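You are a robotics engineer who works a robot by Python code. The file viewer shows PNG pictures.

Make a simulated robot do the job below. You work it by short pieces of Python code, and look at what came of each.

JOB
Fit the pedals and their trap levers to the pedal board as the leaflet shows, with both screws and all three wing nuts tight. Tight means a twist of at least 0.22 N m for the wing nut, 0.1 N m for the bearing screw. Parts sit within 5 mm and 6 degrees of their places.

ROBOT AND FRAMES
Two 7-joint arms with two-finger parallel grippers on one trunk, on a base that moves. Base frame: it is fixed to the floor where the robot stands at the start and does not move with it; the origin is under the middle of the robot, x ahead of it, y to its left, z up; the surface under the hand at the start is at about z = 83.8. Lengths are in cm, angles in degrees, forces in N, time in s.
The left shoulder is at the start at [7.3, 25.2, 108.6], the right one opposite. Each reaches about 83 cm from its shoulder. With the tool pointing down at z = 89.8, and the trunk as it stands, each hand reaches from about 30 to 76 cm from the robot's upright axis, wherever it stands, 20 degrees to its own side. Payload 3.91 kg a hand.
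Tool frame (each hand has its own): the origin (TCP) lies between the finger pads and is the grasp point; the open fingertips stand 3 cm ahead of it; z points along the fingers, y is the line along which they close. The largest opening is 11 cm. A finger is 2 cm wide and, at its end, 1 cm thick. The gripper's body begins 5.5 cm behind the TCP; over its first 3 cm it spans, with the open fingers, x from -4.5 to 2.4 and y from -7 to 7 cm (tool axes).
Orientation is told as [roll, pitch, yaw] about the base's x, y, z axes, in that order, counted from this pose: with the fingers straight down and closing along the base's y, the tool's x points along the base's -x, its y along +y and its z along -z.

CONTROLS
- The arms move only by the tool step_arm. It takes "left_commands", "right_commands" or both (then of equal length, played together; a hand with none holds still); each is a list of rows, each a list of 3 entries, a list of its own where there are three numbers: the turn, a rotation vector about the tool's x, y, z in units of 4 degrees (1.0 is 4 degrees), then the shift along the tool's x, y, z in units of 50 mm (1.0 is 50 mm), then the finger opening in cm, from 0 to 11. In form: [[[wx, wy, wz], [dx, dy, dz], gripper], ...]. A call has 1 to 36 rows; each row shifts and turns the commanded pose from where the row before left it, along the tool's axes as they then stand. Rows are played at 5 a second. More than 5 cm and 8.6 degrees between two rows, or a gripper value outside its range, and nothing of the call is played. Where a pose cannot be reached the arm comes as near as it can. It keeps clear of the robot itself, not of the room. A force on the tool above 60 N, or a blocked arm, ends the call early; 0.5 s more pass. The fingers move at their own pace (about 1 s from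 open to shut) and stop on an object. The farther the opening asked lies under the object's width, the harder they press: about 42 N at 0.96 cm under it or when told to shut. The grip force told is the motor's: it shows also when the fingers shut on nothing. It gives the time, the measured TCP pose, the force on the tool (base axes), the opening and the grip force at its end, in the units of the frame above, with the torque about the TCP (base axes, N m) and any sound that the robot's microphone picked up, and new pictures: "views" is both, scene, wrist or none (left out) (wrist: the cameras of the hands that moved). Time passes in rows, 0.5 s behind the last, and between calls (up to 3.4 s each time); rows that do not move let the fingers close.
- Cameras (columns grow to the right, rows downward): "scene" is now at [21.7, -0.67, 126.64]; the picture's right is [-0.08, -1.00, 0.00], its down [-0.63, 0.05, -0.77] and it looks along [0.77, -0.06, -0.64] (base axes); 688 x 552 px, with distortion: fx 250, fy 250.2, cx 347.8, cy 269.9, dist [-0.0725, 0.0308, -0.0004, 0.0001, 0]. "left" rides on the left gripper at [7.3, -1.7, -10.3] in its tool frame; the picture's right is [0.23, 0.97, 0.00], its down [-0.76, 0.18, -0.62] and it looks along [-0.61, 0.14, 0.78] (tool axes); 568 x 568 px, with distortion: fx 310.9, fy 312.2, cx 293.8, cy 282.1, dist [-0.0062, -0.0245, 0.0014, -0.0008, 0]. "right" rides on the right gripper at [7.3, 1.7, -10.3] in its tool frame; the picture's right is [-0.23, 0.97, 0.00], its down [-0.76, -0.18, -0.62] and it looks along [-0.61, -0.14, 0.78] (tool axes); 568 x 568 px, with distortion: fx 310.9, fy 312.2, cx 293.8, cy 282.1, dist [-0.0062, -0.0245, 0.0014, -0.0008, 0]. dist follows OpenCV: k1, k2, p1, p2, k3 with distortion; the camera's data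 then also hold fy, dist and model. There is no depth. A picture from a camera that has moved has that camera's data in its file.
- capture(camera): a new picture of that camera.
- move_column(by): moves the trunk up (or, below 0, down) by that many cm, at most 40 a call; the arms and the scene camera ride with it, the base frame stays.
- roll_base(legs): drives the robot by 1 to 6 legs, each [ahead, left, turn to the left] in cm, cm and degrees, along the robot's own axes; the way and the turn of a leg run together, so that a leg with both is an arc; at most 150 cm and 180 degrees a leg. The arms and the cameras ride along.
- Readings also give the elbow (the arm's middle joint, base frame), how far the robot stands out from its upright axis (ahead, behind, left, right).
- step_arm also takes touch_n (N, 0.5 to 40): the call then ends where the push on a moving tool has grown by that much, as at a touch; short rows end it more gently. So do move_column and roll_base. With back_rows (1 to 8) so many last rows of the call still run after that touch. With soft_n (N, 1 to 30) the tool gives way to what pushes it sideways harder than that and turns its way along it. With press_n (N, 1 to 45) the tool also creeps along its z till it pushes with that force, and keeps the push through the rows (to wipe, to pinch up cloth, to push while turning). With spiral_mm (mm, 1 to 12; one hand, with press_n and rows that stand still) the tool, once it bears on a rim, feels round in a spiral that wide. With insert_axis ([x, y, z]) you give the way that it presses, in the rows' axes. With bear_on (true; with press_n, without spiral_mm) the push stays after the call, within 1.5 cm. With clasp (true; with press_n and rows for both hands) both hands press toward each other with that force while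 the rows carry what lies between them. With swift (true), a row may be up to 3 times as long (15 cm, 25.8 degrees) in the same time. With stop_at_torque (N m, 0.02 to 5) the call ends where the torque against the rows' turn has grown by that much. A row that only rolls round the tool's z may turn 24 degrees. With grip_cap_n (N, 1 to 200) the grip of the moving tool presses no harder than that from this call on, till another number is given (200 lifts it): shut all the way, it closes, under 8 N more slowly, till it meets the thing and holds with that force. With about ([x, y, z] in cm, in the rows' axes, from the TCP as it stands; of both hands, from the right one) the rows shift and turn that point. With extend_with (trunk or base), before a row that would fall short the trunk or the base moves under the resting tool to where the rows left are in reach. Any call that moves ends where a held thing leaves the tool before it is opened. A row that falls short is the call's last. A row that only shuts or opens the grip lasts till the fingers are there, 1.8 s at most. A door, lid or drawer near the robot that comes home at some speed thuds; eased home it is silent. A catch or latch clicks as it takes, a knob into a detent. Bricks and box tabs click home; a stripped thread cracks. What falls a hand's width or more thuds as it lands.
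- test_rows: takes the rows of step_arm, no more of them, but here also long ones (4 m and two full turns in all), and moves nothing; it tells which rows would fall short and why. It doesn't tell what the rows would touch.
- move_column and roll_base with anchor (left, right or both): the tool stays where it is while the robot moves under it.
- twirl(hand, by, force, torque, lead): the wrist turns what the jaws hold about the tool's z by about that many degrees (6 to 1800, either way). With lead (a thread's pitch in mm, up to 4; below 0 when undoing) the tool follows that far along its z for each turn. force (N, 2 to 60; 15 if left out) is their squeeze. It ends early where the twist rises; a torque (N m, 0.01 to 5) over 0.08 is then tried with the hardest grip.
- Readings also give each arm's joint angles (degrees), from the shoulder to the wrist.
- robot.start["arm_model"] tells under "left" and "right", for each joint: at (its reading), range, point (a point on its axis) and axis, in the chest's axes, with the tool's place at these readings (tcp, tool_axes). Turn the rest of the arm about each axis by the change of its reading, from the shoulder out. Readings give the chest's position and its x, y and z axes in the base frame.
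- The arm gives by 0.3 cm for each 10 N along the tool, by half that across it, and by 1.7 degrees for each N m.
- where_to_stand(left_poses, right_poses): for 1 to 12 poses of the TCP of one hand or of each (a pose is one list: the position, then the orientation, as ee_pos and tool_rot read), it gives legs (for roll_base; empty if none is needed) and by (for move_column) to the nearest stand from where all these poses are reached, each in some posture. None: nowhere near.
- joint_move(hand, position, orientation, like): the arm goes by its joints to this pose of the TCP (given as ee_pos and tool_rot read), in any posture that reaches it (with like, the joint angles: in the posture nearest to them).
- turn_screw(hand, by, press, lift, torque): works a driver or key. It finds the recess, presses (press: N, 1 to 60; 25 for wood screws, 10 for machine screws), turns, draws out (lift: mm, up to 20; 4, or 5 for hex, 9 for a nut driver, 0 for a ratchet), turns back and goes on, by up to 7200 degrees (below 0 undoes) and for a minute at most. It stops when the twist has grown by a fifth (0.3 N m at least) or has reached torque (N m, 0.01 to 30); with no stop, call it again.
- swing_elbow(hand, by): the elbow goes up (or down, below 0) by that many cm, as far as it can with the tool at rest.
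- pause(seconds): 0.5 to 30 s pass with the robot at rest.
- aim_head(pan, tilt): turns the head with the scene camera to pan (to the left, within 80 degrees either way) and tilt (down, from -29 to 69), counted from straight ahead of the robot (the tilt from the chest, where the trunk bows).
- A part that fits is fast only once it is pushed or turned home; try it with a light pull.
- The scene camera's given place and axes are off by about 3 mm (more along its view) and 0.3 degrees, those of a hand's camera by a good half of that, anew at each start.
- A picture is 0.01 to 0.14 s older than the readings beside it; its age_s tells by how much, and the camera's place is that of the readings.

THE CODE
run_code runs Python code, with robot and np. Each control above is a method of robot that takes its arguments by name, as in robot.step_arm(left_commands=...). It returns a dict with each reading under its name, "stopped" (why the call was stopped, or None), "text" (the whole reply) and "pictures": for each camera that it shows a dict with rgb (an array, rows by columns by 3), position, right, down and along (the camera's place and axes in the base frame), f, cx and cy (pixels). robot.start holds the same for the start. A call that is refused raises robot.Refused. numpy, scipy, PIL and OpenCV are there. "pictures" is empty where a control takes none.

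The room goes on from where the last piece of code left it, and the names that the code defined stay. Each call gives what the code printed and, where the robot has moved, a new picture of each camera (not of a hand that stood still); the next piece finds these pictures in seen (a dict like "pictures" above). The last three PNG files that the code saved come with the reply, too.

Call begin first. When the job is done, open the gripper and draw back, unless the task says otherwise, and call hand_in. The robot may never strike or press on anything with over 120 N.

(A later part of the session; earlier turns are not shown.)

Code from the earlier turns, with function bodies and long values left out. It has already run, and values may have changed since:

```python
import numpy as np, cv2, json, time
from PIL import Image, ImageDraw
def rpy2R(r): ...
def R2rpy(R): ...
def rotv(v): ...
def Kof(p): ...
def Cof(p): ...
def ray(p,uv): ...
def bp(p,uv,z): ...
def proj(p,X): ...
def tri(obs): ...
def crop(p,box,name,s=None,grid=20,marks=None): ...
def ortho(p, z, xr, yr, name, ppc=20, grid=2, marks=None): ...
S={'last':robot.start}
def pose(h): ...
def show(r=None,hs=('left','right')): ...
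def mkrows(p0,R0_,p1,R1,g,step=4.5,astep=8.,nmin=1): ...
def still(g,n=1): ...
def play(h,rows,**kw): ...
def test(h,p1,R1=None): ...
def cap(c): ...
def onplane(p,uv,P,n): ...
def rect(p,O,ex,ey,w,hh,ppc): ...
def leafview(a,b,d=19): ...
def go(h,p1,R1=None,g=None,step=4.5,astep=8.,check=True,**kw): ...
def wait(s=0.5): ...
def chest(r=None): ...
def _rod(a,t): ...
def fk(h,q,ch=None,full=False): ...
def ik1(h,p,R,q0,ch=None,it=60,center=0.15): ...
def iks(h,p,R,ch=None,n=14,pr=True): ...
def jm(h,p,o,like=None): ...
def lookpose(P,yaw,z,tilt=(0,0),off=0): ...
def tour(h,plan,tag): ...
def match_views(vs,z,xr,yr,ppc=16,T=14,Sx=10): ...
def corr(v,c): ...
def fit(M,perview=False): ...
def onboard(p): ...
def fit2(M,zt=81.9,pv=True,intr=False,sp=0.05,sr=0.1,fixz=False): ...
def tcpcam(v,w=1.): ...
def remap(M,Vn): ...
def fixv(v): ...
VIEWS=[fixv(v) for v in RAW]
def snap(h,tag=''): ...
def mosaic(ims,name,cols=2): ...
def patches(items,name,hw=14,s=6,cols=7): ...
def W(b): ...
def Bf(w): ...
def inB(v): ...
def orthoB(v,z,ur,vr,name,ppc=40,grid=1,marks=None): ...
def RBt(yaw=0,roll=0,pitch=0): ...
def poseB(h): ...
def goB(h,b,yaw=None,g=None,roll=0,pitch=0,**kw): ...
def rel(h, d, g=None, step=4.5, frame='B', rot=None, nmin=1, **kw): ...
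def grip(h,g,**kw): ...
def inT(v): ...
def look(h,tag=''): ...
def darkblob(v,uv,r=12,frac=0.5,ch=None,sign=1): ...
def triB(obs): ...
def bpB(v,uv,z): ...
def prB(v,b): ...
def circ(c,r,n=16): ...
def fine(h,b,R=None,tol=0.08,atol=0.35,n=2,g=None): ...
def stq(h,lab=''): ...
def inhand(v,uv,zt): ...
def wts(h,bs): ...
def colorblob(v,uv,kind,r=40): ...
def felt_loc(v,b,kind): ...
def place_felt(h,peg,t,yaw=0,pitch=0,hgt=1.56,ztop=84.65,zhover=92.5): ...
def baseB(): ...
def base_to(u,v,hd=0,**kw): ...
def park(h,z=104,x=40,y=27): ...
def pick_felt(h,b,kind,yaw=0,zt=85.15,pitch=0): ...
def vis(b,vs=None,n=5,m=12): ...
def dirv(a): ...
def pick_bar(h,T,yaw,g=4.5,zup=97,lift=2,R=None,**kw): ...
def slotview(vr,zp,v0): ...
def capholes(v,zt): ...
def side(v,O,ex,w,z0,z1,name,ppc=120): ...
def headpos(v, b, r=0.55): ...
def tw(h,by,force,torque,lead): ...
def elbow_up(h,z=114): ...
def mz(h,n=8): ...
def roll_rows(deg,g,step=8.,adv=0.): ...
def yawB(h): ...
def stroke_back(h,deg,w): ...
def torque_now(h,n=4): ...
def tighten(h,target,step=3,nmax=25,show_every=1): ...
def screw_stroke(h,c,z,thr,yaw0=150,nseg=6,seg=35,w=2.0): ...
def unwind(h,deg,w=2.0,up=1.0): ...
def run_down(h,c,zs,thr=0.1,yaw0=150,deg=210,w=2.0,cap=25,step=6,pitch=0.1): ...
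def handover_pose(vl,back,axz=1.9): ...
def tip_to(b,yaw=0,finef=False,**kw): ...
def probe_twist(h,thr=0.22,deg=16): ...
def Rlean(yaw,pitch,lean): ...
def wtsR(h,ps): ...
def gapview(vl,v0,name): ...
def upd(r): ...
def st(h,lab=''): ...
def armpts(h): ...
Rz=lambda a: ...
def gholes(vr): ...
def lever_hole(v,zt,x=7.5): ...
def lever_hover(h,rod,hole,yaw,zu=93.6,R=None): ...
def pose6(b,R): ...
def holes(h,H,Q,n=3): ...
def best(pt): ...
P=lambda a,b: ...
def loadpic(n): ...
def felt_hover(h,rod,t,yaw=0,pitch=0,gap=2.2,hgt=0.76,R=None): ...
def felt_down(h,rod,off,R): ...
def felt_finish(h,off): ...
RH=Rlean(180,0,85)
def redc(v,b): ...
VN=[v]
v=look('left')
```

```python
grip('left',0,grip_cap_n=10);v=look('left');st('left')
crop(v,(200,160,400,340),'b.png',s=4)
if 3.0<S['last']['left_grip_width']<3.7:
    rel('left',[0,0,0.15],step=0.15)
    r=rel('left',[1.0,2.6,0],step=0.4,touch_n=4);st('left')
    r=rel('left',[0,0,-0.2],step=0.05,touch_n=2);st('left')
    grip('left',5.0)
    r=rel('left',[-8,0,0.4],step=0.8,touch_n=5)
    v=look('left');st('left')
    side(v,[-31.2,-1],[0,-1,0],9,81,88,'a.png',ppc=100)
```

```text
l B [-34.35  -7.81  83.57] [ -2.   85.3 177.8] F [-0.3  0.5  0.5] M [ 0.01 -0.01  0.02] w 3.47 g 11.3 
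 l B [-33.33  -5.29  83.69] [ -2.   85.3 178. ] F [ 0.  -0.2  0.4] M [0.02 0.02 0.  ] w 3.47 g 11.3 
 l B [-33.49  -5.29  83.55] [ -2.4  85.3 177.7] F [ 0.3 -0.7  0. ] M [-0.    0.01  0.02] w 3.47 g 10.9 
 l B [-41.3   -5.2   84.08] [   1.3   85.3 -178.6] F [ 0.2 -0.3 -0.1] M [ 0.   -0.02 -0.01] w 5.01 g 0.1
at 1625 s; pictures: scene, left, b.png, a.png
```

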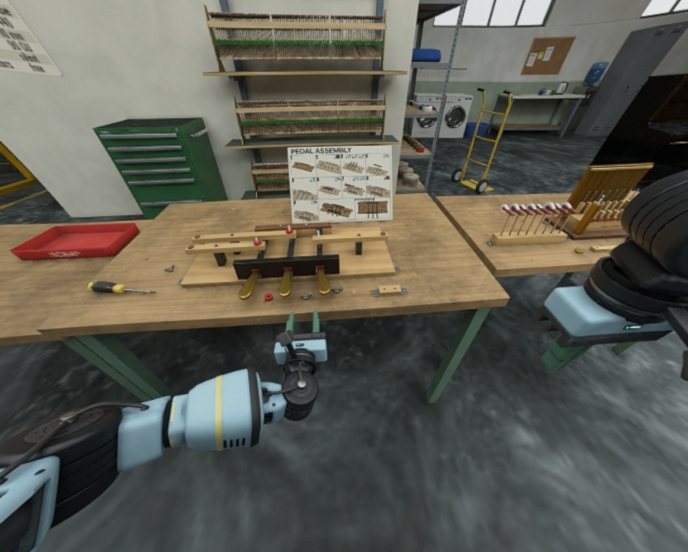

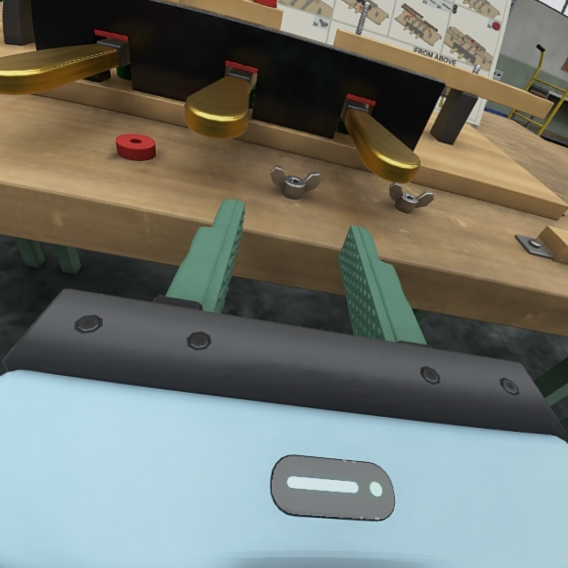

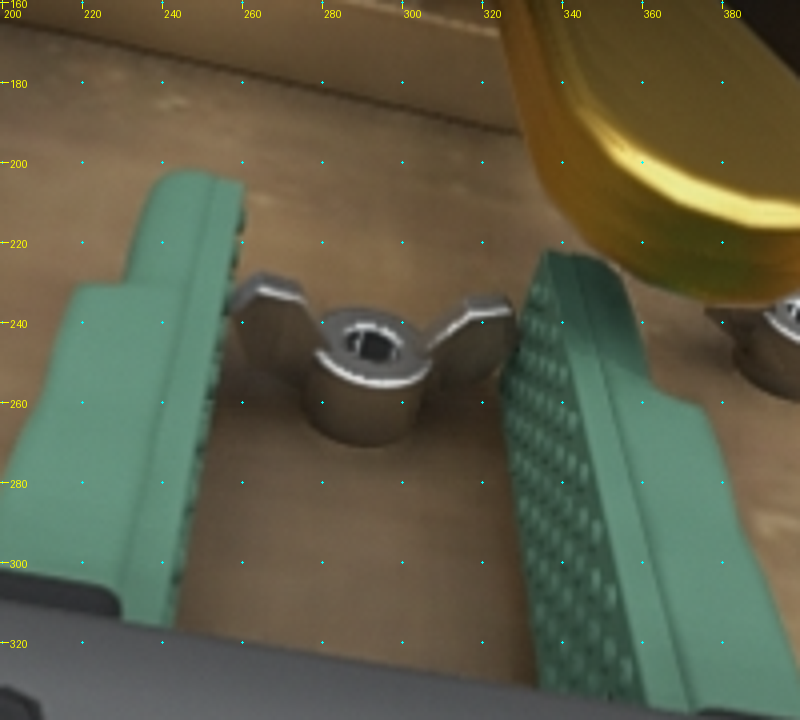

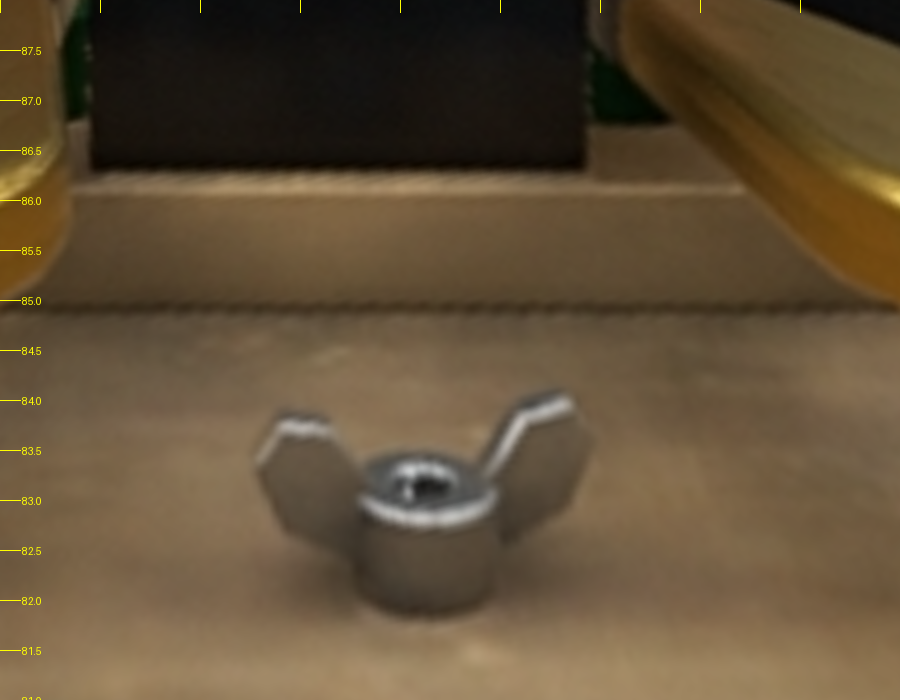

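```python
go('left',W([-48,1,86]),RH,step=3)
go('left',W([-48,1,98]),RH,step=3)
base_to(-112,-12,0)
r=jm('left',W([-66,5,103]),RBt(90),like=[110,38,-80,112,-89,97,-14]);st('left');print(S['last']['left_joint angles'])
base_to(-72,-16,0);st('left')
goB('left',[-29.7,5.4,97],90,g=4.4)
goB('left',[-29.7,5.4,91],90,g=4.4,step=2)
v=look('left');b,d,c=felt_loc(v,[-29.7,5.4],'r');print(b,d,c)
```

```text
base [-112.07  -11.8    -0.03] None ['stops so far: 1']
 l B [-66.03   5.12 102.92] [-0.1  0.  90.1] F [-0.6  0.3 -0.2] M [-0.01 -0.   -0.03] w 5.01 g 0.0 
[112.5, 39.7, -77.9, 109.9, -87.5, 100.7, -19.5]
base [-72.19 -15.98   0.07] None ['stops so far: 1']
 l B [-25.84   0.81 102.86] [ 0.   0.  90.1] F [ 0.3 -0.7  0.6] M [-0.    0.02  0.02] w 5.01 g 0.0 
[-30.29   5.5   82.56] 0.7121987559212043 [-30.29   5.5   82.56]
at 1641 s; pictures: scene, right, left
```

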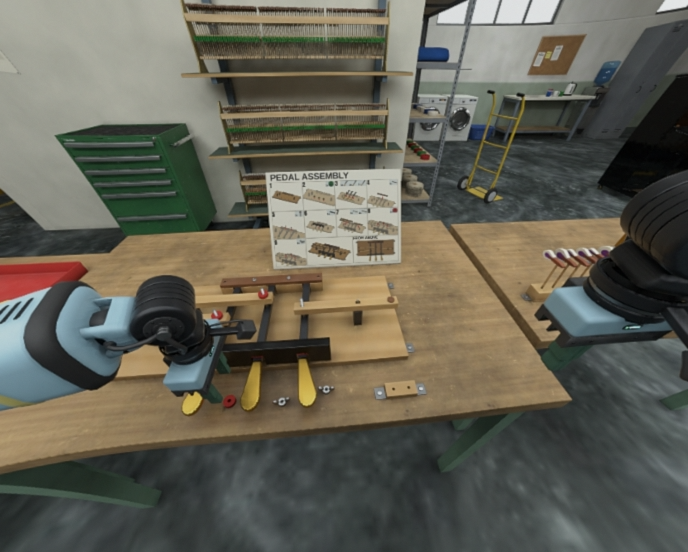

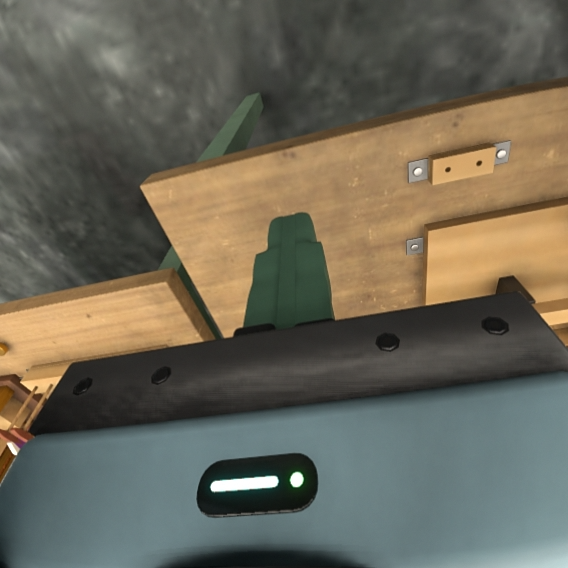

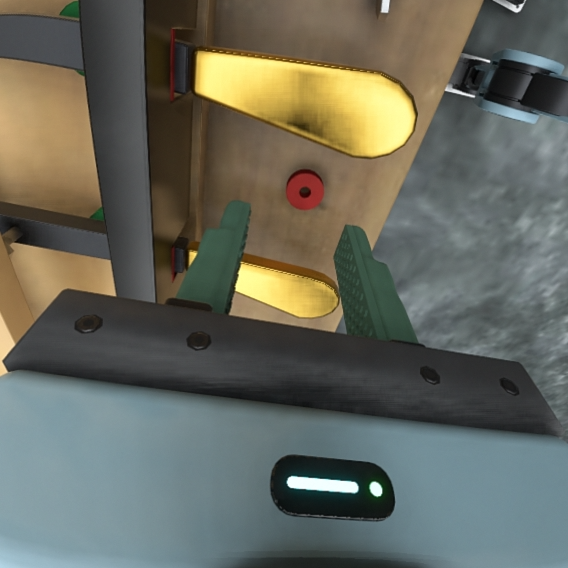

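```python
tr=pick_felt('left',b,'r',yaw=90,zt=85.07)
v=VIEWS[-1];crop(v,(240,160,360,290),'b.png',s=7,marks=[proj(inT(v),tr)])
goB('left',[-30.3,5.5,101],90,step=3)
print(test('left',W([-13,-9.5,93.7]),RBt(0)))
```

```text
tcp [-30.3    5.47  85.11] [-30.29   5.5   85.07]
grip l B [-30.23   5.43  85.11] [-0.1 -0.2 90.1] F [-0.3  0.3  1.7] M [-0.02 -0.01 -0.01] w 2.34 g 11.8 
hole top in tool [0.08 0.03 2.55]
after lift [0.01 0.04 2.55]
 l B [-30.31   5.65  93.12] [-0.1 -0.1 90.2] F [ 0.3  0.  -0.6] M [-0.01  0.01 -0.01] w 2.34 g 12.9 
every row is in reach
at 1650 s; pictures: scene, left, b.png
```

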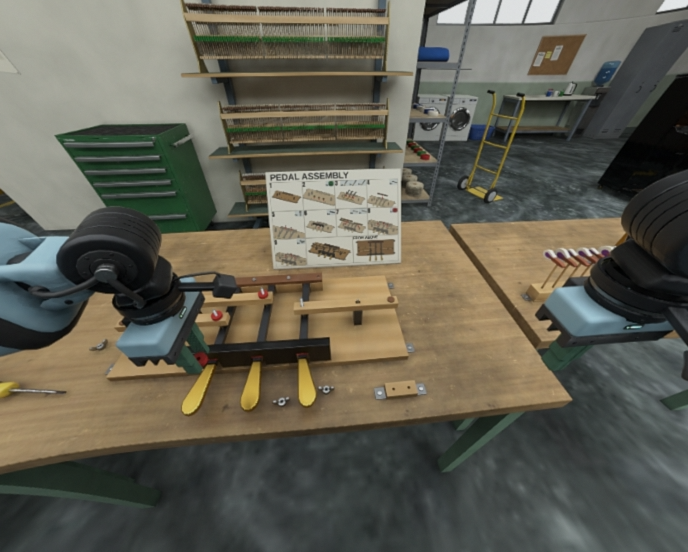

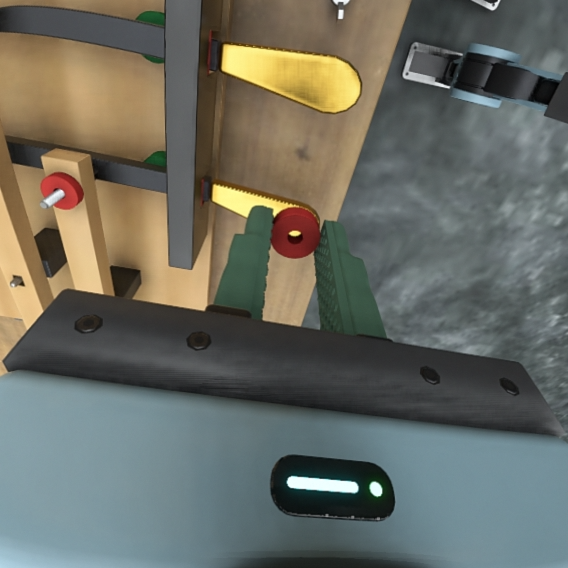

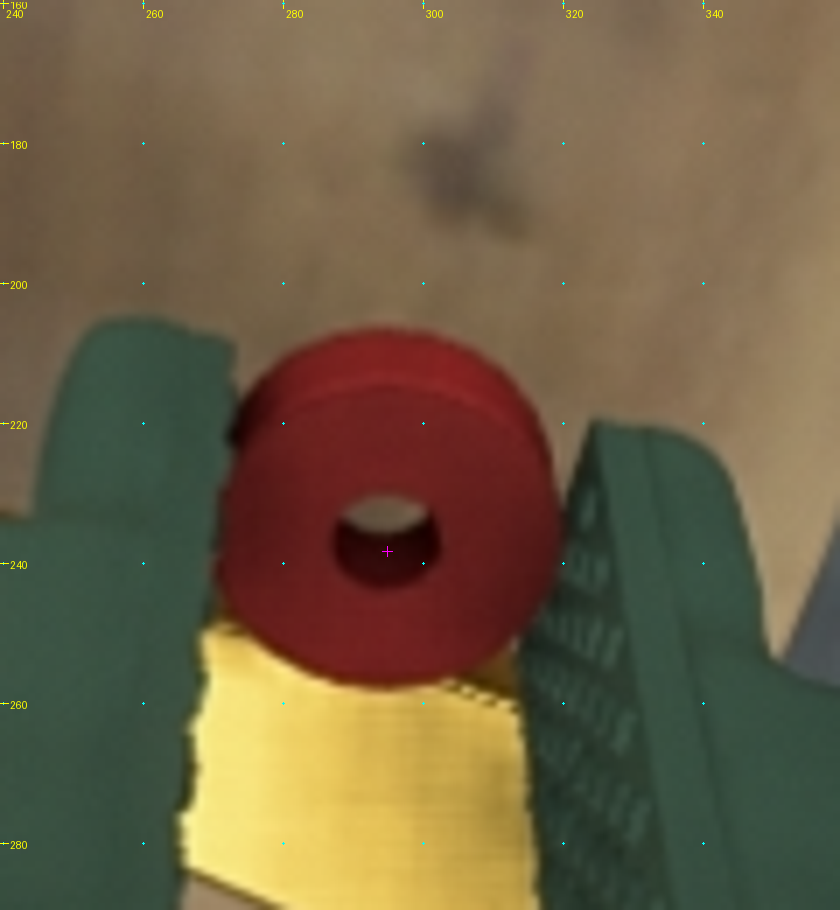

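```python
tr=np.array([0.08,0.03,2.55])
v,off=felt_hover('left',[-12.98,-9.49,93.25],tr,gap=2.8)
```

```text
l B [-12.82  -9.53  99.37] [-0.1  0.1  0.1] F [-0.7 -0.3 -0.7] M [-0.02  0.02 -0.04] w 2.34 g 12.5 
underside [-12.96  -9.49  96.  ]
at 1656 s; pictures: scene, left, a.png
```

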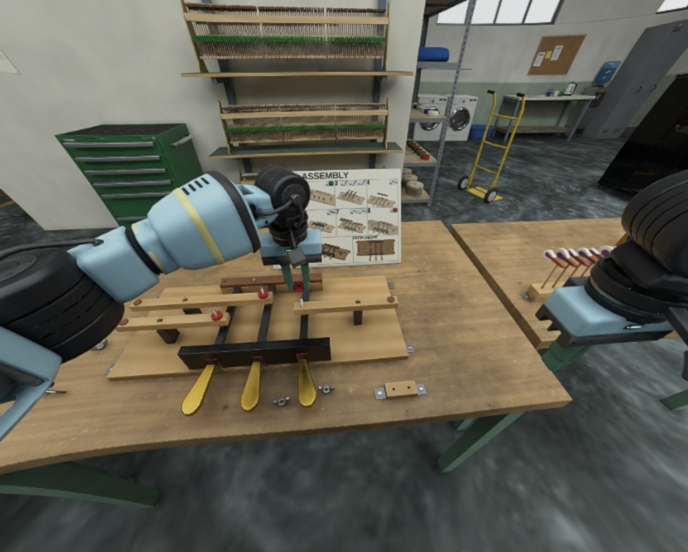

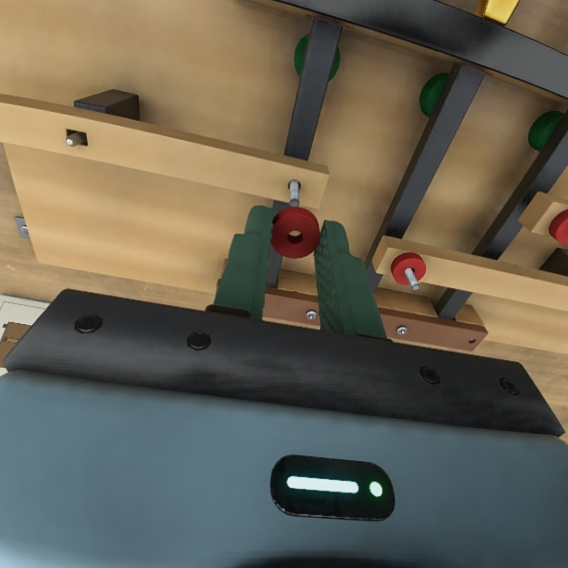

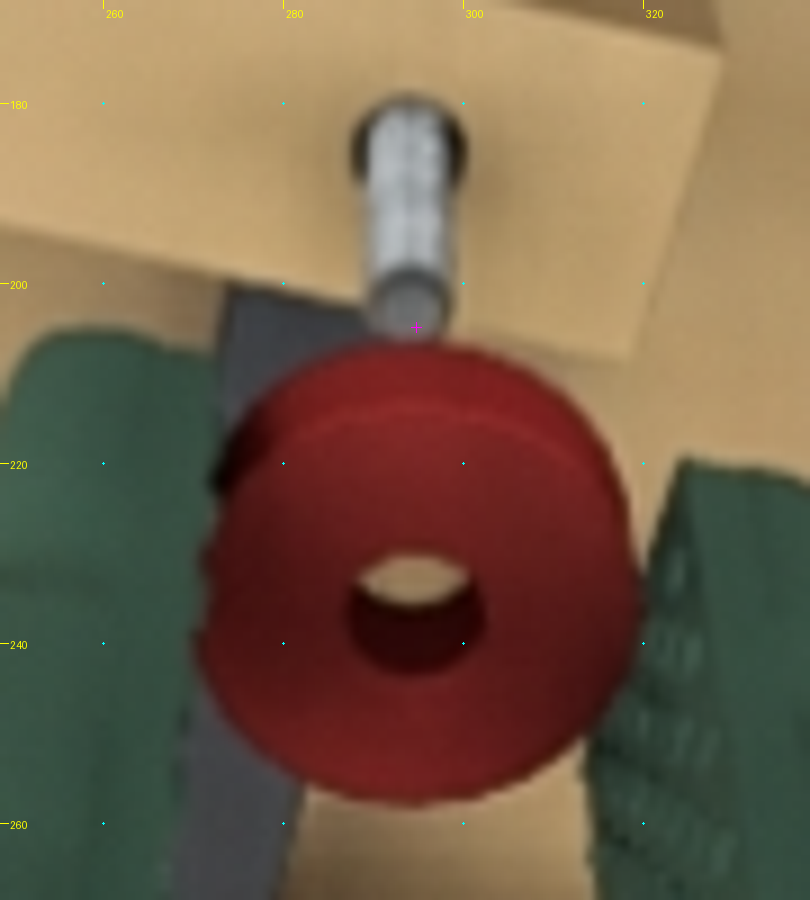

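```python
r=felt_down('left',[-13.03,-9.5,93.25],off,RBt(0))
Image.open('a.png').save('b.png')
if not r['stopped']: felt_finish('left',off)
```

```text
underside [-13.07  -9.56  93.58]
 l B [-12.91  -9.63  95.62] [-0.1  0.1  0.1] F [-0.1 -0.1 -0.8] M [-0.    0.02  0.  ] w 2.34 g 11.9 
underside [-13.    -9.59  92.37]
 l B [-12.92  -9.52  94.15] [-0.1  0.1  0.1] F [-0.5  0.3  0.2] M [0.01 0.01 0.  ] w 2.34 g 12.6 
STOP stopped in row 8 (left hand): the force on the tool changed by as much as was asked; the commanded pose now lies on the row's line, as far along as the tool got
 l B [-12.89  -9.61  93.88] [-0.   0.1  0.1] F [-0.   1.1  0.6] M [-0.01  0.02  0.  ] w 2.34 g 12.2 
underside [-13.02  -9.56  90.56]
at 1671 s; pictures: scene, left, b.png, a.png
```

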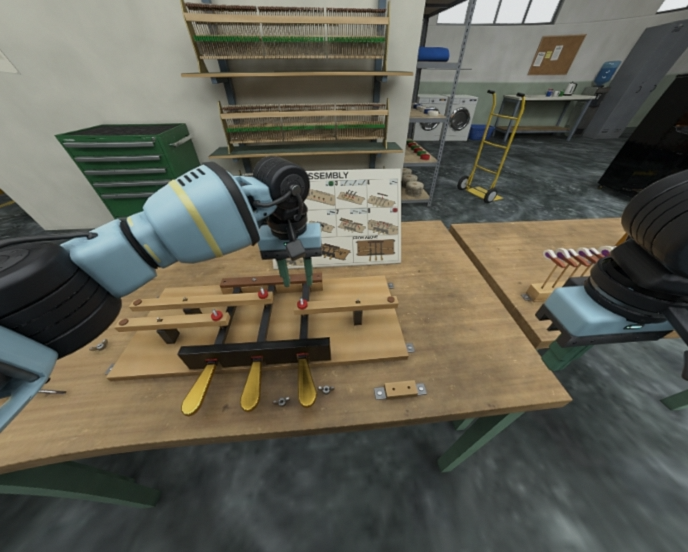

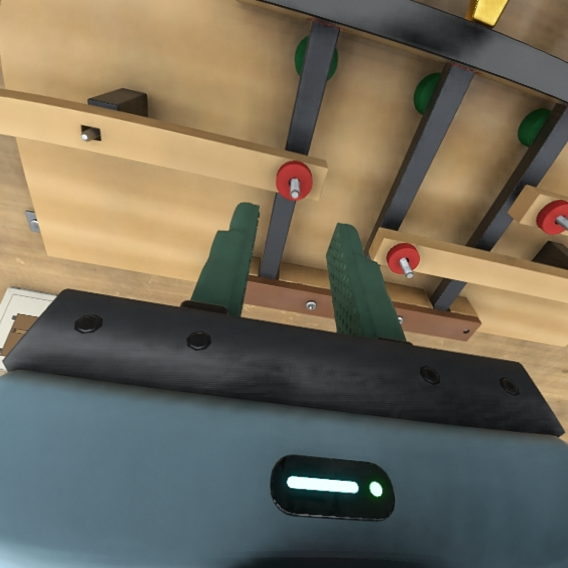

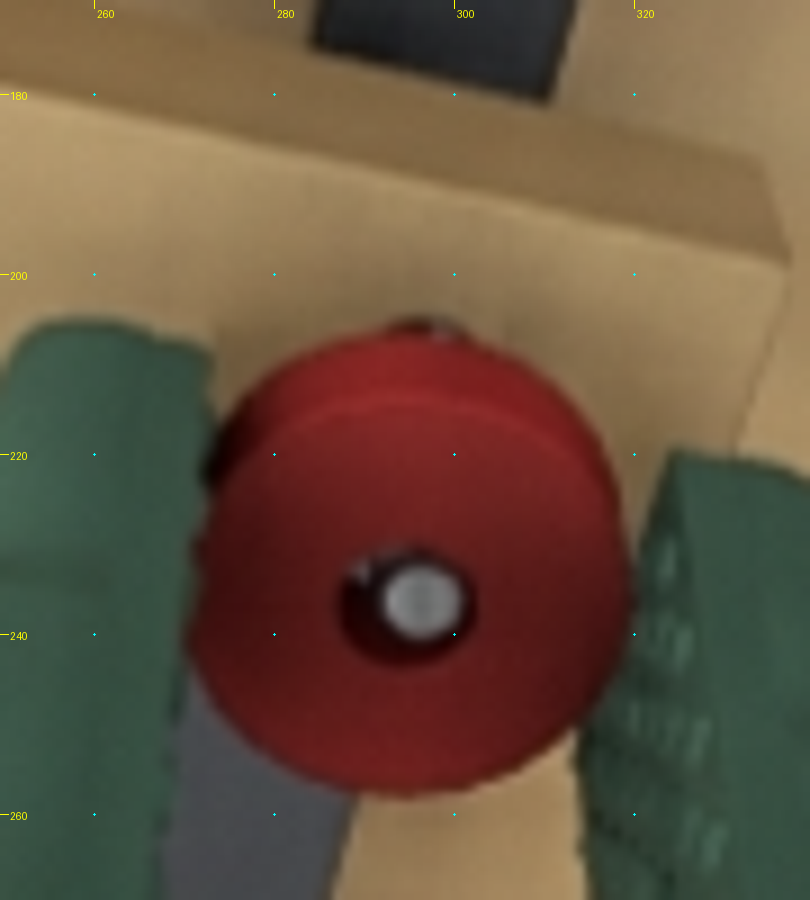

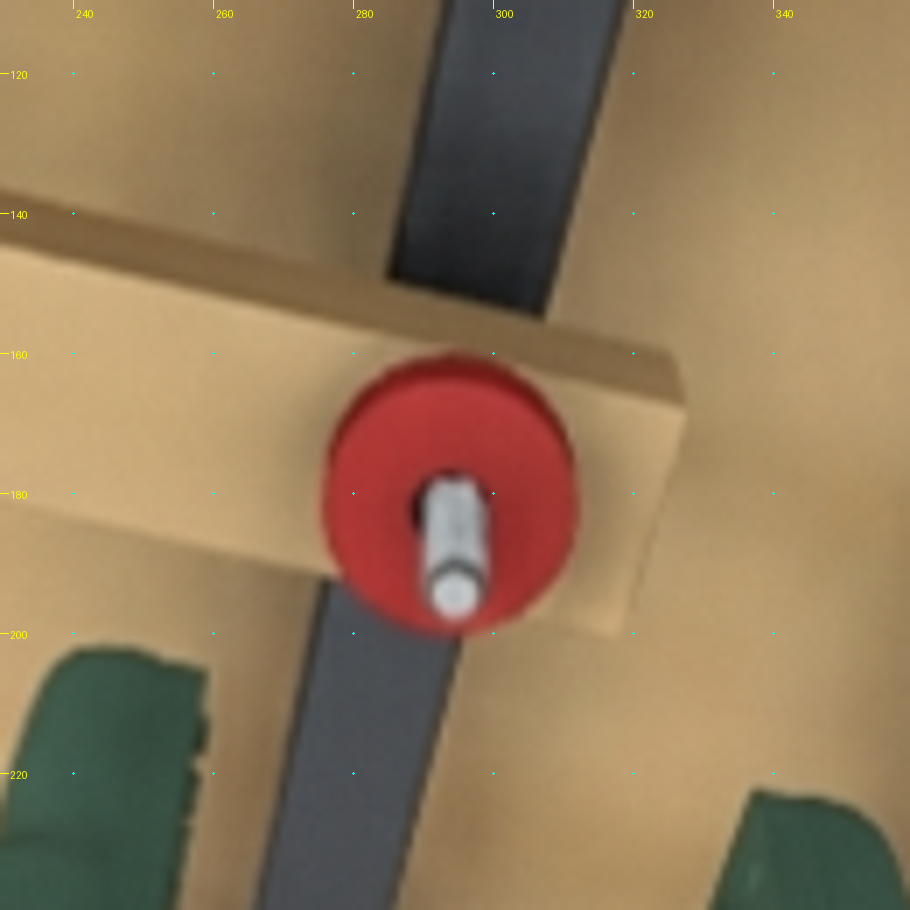

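```python
goB('left',[-31.5,1,100],90,g=3.2)
goB('left',[-32.3,1.0,92],90,step=2.5)
v=look('left');VA=[v]
orthoB(v,82.9,(-34,-28),(-9,-2),'a.png',ppc=130)
goB('left',[-31,-5.25,92],90,step=2.5)
v=look('left');VA.append(v)
orthoB(v,82.9,(-34,-28),(-9,-2),'b.png',ppc=130)
```

```text
at 1678 s; pictures: scene, left, a.png, b.png
```

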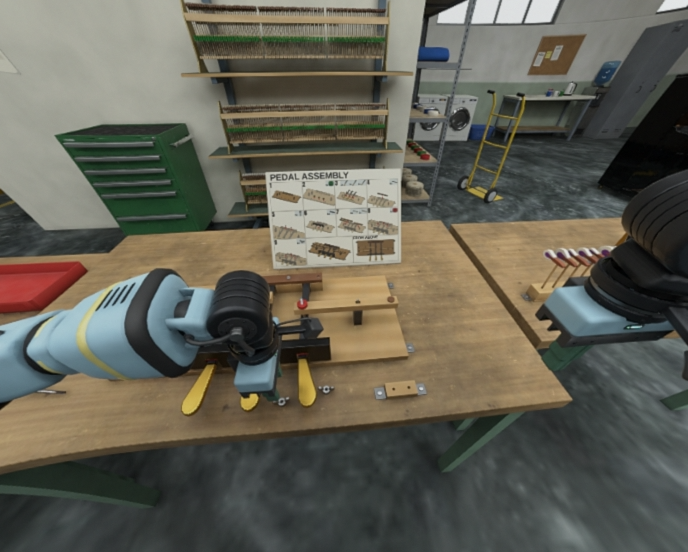

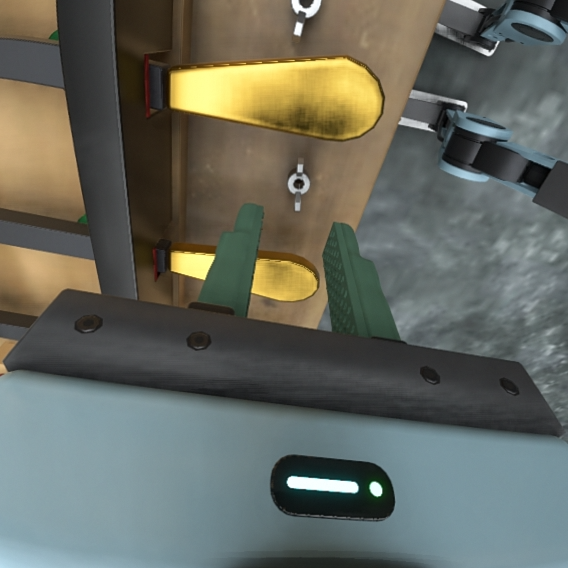

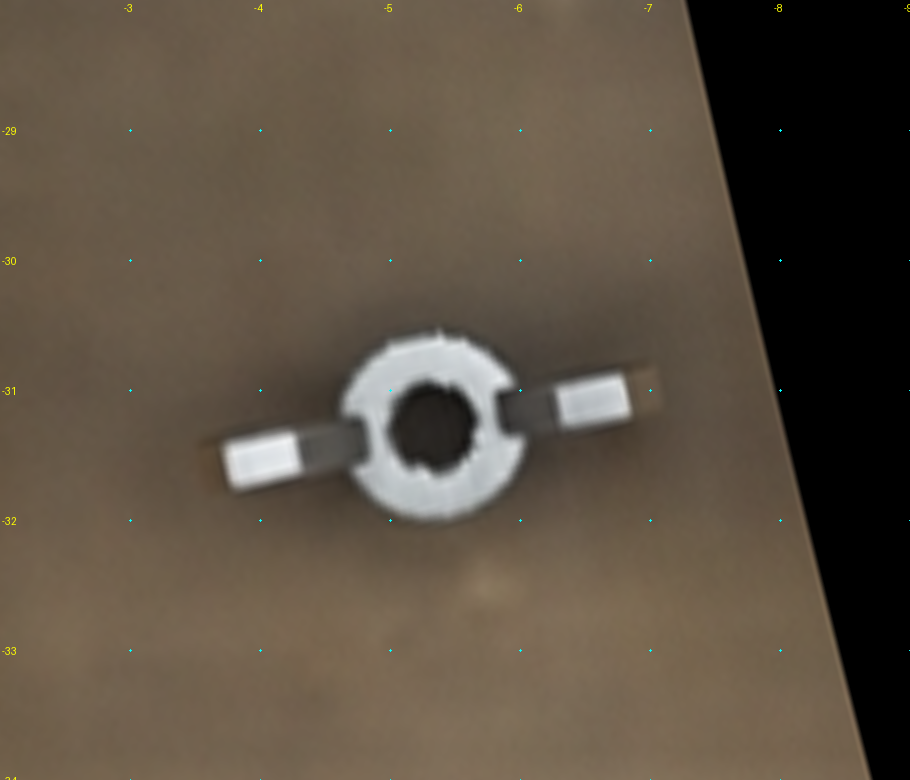

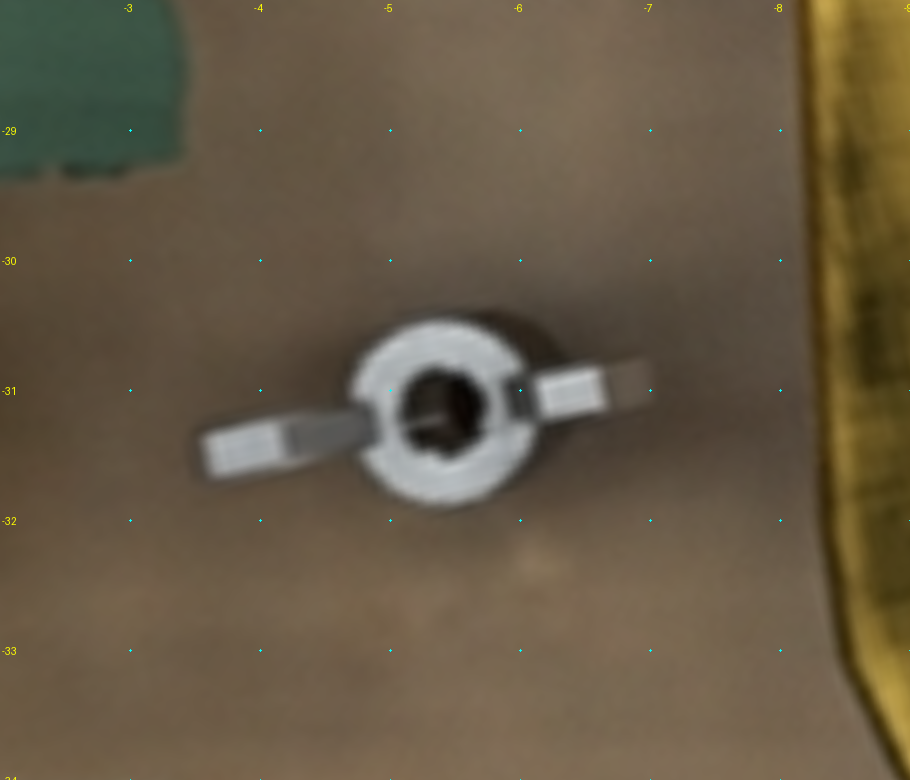

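```python
def nut_inhand(v,zt,name='a.png'):
    t=inT(v)
    # rectified view in tool axes: up=+x(tool), right=+y(tool)
    im=rect(t,np.array([2.2,-1.6,zt]),np.array([0,1.,0]),np.array([-1.,0,0]),3.2,4.4,200)
    I=Image.fromarray(im);d=ImageDraw.Draw(I)
    cx,cy=320,440
    for r in (0.33,0.72): d.ellipse([cx-r*200,cy-r*200,cx+r*200,cy+r*200],outline=(255,0,255))
    d.line([cx-8,cy,cx+8,cy],fill=(255,0,255));d.line([cx,cy-8,cx,cy+8],fill=(255,0,255))
    if name:I.save(name)
    return I
def pick_nut(h,b,yaw,zt=85.15):
    R=RBt(yaw);T=np.array([b[0],b[1],zt])
    goB(h,T+[0,0,4],yaw,g=3.0,step=2.5)
    goB(h,T+[0,0,0.4],yaw,step=1.0)
    v=fine(h,T,R,tol=0.06,n=3);print('tcp',Bf(v['tcp']),T);st(h)
    I0=nut_inhand(v,Bf(v['tcp'])[2]-82.9,None)
    grip(h,0,grip_cap_n=25);v=look(h);st(h,'grip');z=Bf(v['tcp'])[2]-82.9
    I1=nut_inhand(v,z,None)
    rel(h,[0,0,1.5],step=0.7);v=look(h);st(h,'lift')
    I2=nut_inhand(v,z,None)
    M=Image.new('RGB',(1920,880));[M.paste(I,(640*i,0)) for i,I in enumerate((I0,I1,I2))];M.resize((1440,660)).save('a.png')
    return z
zt=pick_nut('left',[-31.23,-5.36],100.4);print(zt)
```

```text
tcp [-31.2   -5.36  85.2 ] [-31.23  -5.36  85.15]
 l B [-31.15  -5.36  85.15] [  0.1   0.1 100.3] F [-0.1 -0.1 -0.2] M [ 0.02 -0.02  0.03] w 3.0 g 0.1 
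grip l B [-31.15  -5.35  85.15] [  0.1   0.1 100.3] F [-0.1 -0.1 -0.6] M [ 0.   -0.02  0.03] w 1.41 g 24.2 
lift l B [-31.26  -5.26  86.7 ] [  0.1   0.1 100.3] F [0.9 0.8 0.2] M [ 0.02 -0.02  0.01] w 1.41 g 24.5 
2.2918915773630886
at 1685 s; pictures: scene, left, a.png
```

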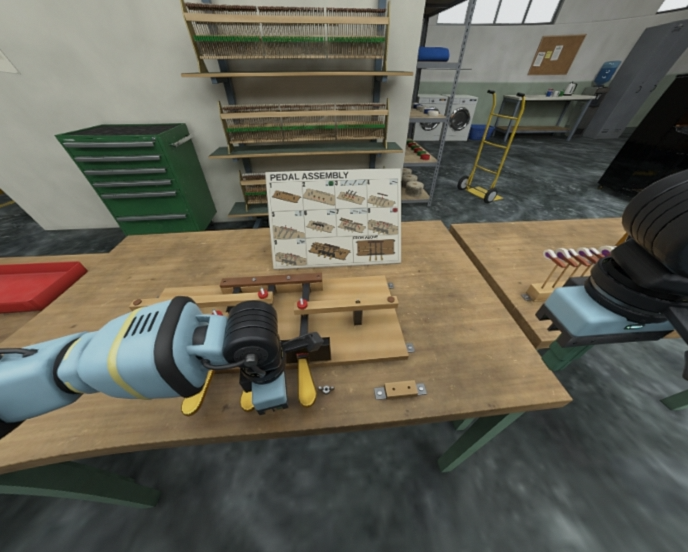

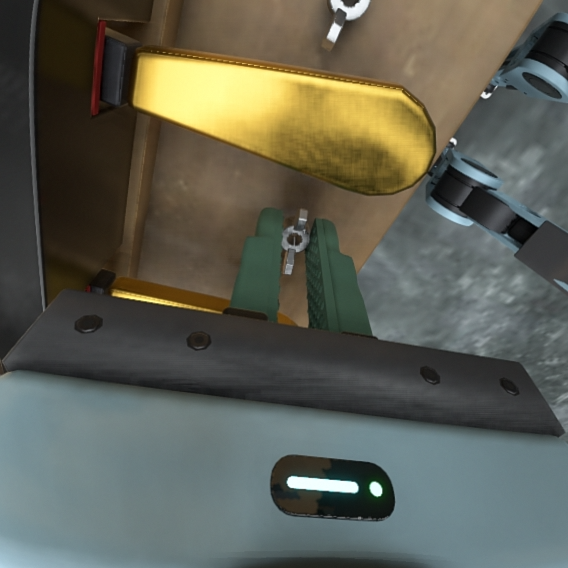

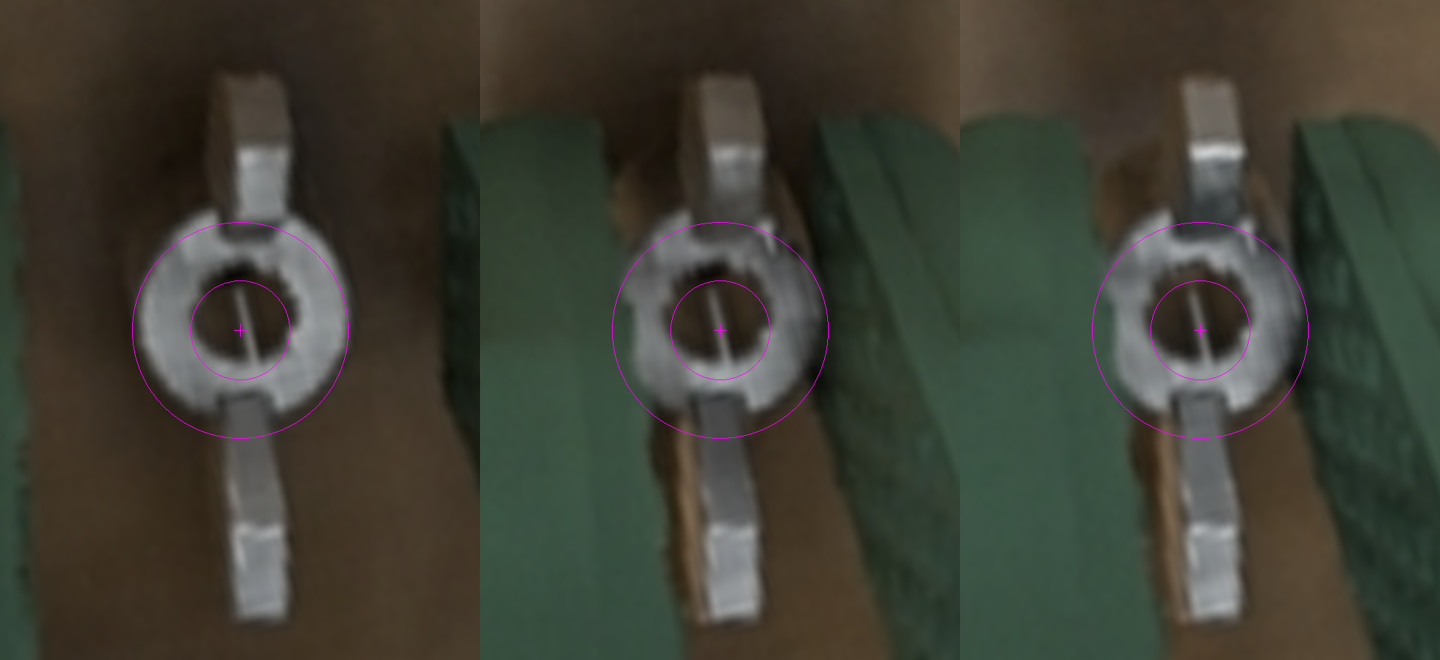

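```python
rel('left',[0,0,6],step=1.5);goB('left',[-31,-5,103],100,step=3)
base_to(-64,-14,0)
goB('left',[-9,0,102],170);goB('left',[-9,0,101],245)
print(S['last']['left_joint angles'],armpts('left'))
print(robot.test_rows(left_commands=roll_rows(290,0,step=10))['text'])
tn=np.array([0.07,0.0,2.35])
v,off=felt_hover('left',[-8.99,0.01,93.25],tn,yaw=245,gap=3.0,hgt=1.0)
```

```text
base [-64.07 -14.14   0.07] None ['stops so far: 1']
[111.0, 28.1, -79.1, 87.2, -93.4, 99.2, 123.9] (array([-58.35,  11.21, 116.26]), array([-27.61,  24.27, 115.13]), array([ -9.25,  -0.08, 119.89]))
every row is in reach
 l B [-8.93 -0.01 99.7 ] [   0.2    0.  -115.2] F [ 0.1  1.  -0.3] M [-0.02  0.02 -0.03] w 1.41 g 24.5 
underside [-8.98  0.09 96.34]
at 1698 s; pictures: scene, right, left, a.png
```

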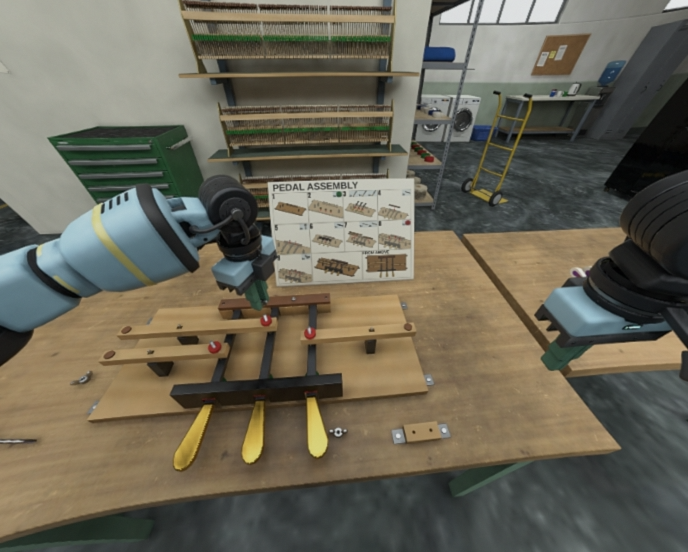

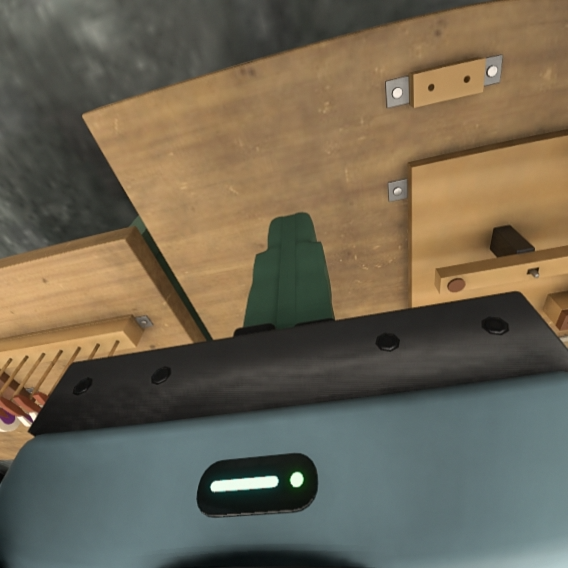

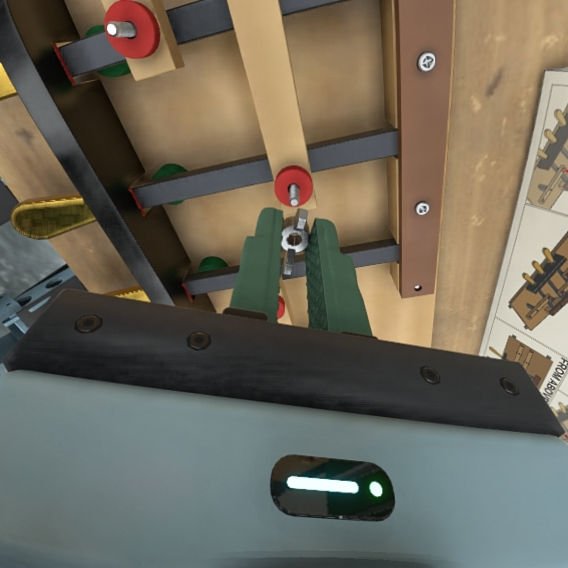

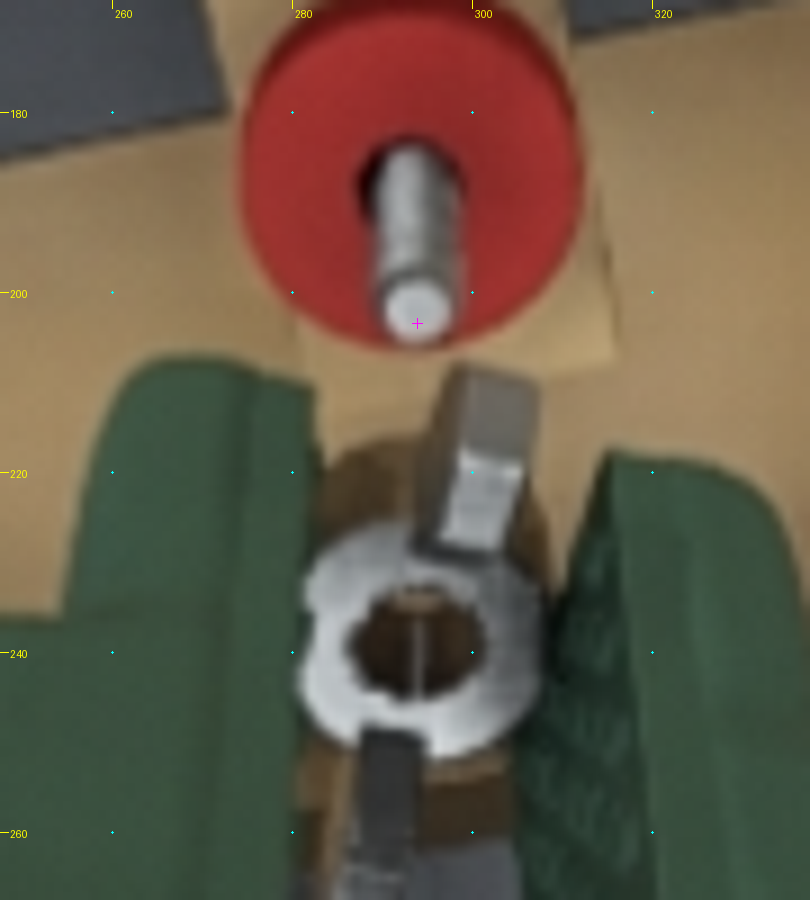

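```python
def nut_down(h,rod,off,R):
    T=np.array([rod[0],rod[1],93.55])-off
    rel(h,T-Bf(VIEWS[-1]['tcp']),step=0.6)
    v=fine(h,T,R,tol=0.05,n=4);print('underside',Bf(v['tcp'])+off)
    r=rel(h,[0,0,-1.0],step=0.06,touch_n=3);st(h)
    v=look(h);st(h);print('underside',Bf(v['tcp'])+off)
    crop(v,(250,180,340,280),'a.png',s=9)
    return r
r=nut_down('left',[-8.99,0.01],off,RBt(245))
```

```text
underside [-9.    0.01 93.55]
STOP stopped in row 9 (left hand): the force on the tool changed by as much as was asked; the commanded pose now lies on the row's line, as far along as the tool got
 l B [-9.06 -0.19 96.61] [   0.2    0.  -115.2] F [-0.4  0.1  1. ] M [0.01 0.   0.02] w 1.41 g 24.3 
 l B [-9.06 -0.19 96.61] [   0.2    0.  -115.2] F [ 0.3  0.4 -0.2] M [ 0.01 -0.01  0.02] w 1.41 g 24.1 
underside [-9.07 -0.06 93.26]
at 1702 s; pictures: scene, left, a.png
```

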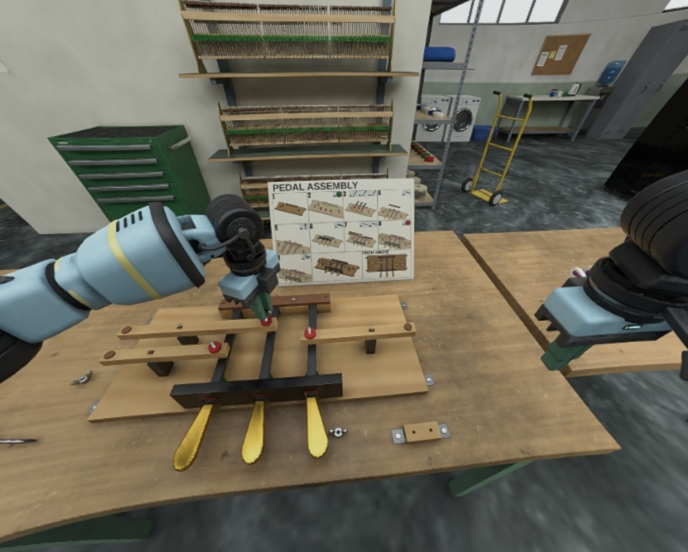

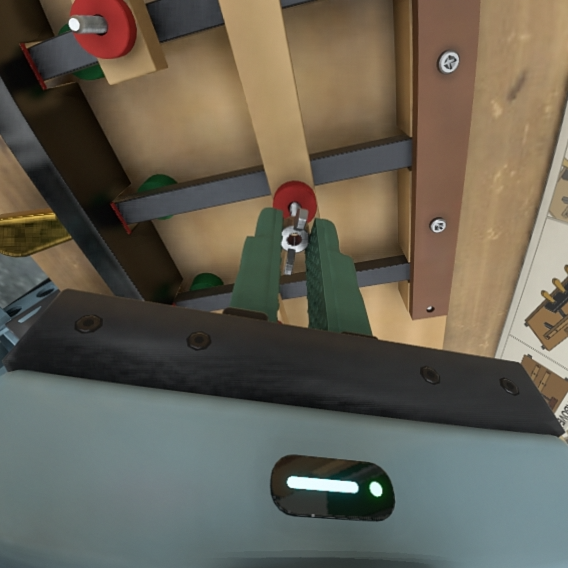

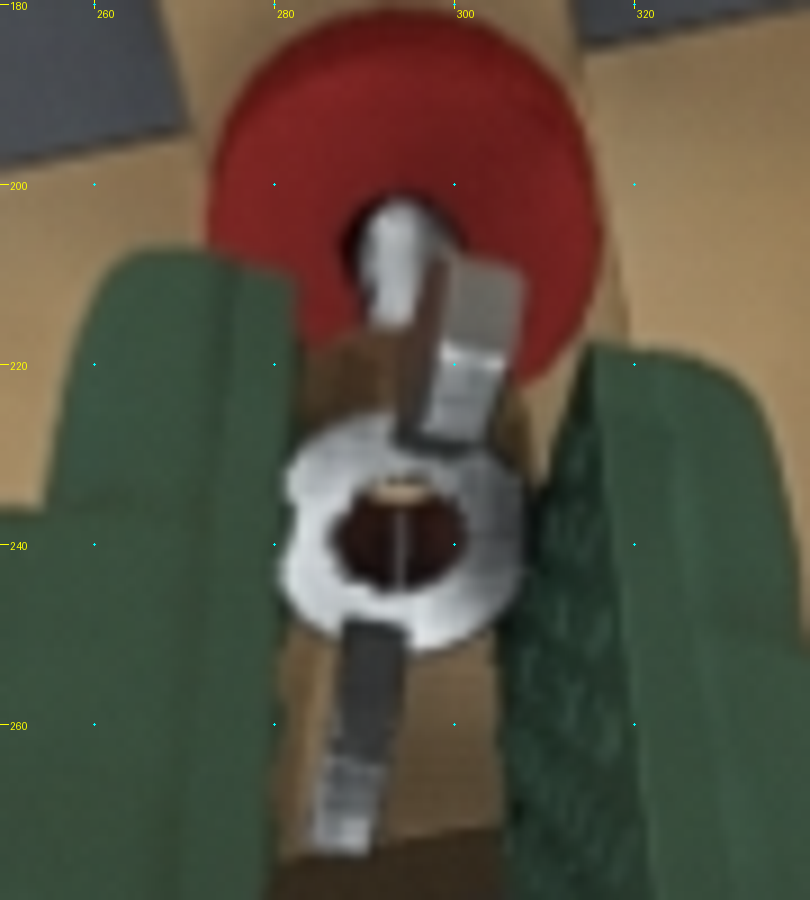

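```python
rel('left',[0,0,0.12]);rel('left',[0.06,0.09,0])
v=look('left');print('underside',Bf(v['tcp'])+off)
r=play('left',still(0,8),press_n=4);st('left')
v=look('left');st('left');print('underside',Bf(v['tcp'])+off)
crop(v,(250,180,340,280),'a.png',s=9)
```

```text
underside [-9.03  0.07 93.4 ]
 l B [-9.   -0.09 96.66] [   0.3    0.1 -115.2] F [-0.5  1.1  4.1] M [ 0.05  0.   -0.01] w 1.41 g 24.2 
 l B [-8.99 -0.09 96.66] [   0.3    0.1 -115.2] F [ 0.4 -0.5  2.9] M [ 0.02  0.01 -0.01] w 1.41 g 23.8 
underside [-8.99  0.01 93.32]
at 1706 s; pictures: scene, a.png
```

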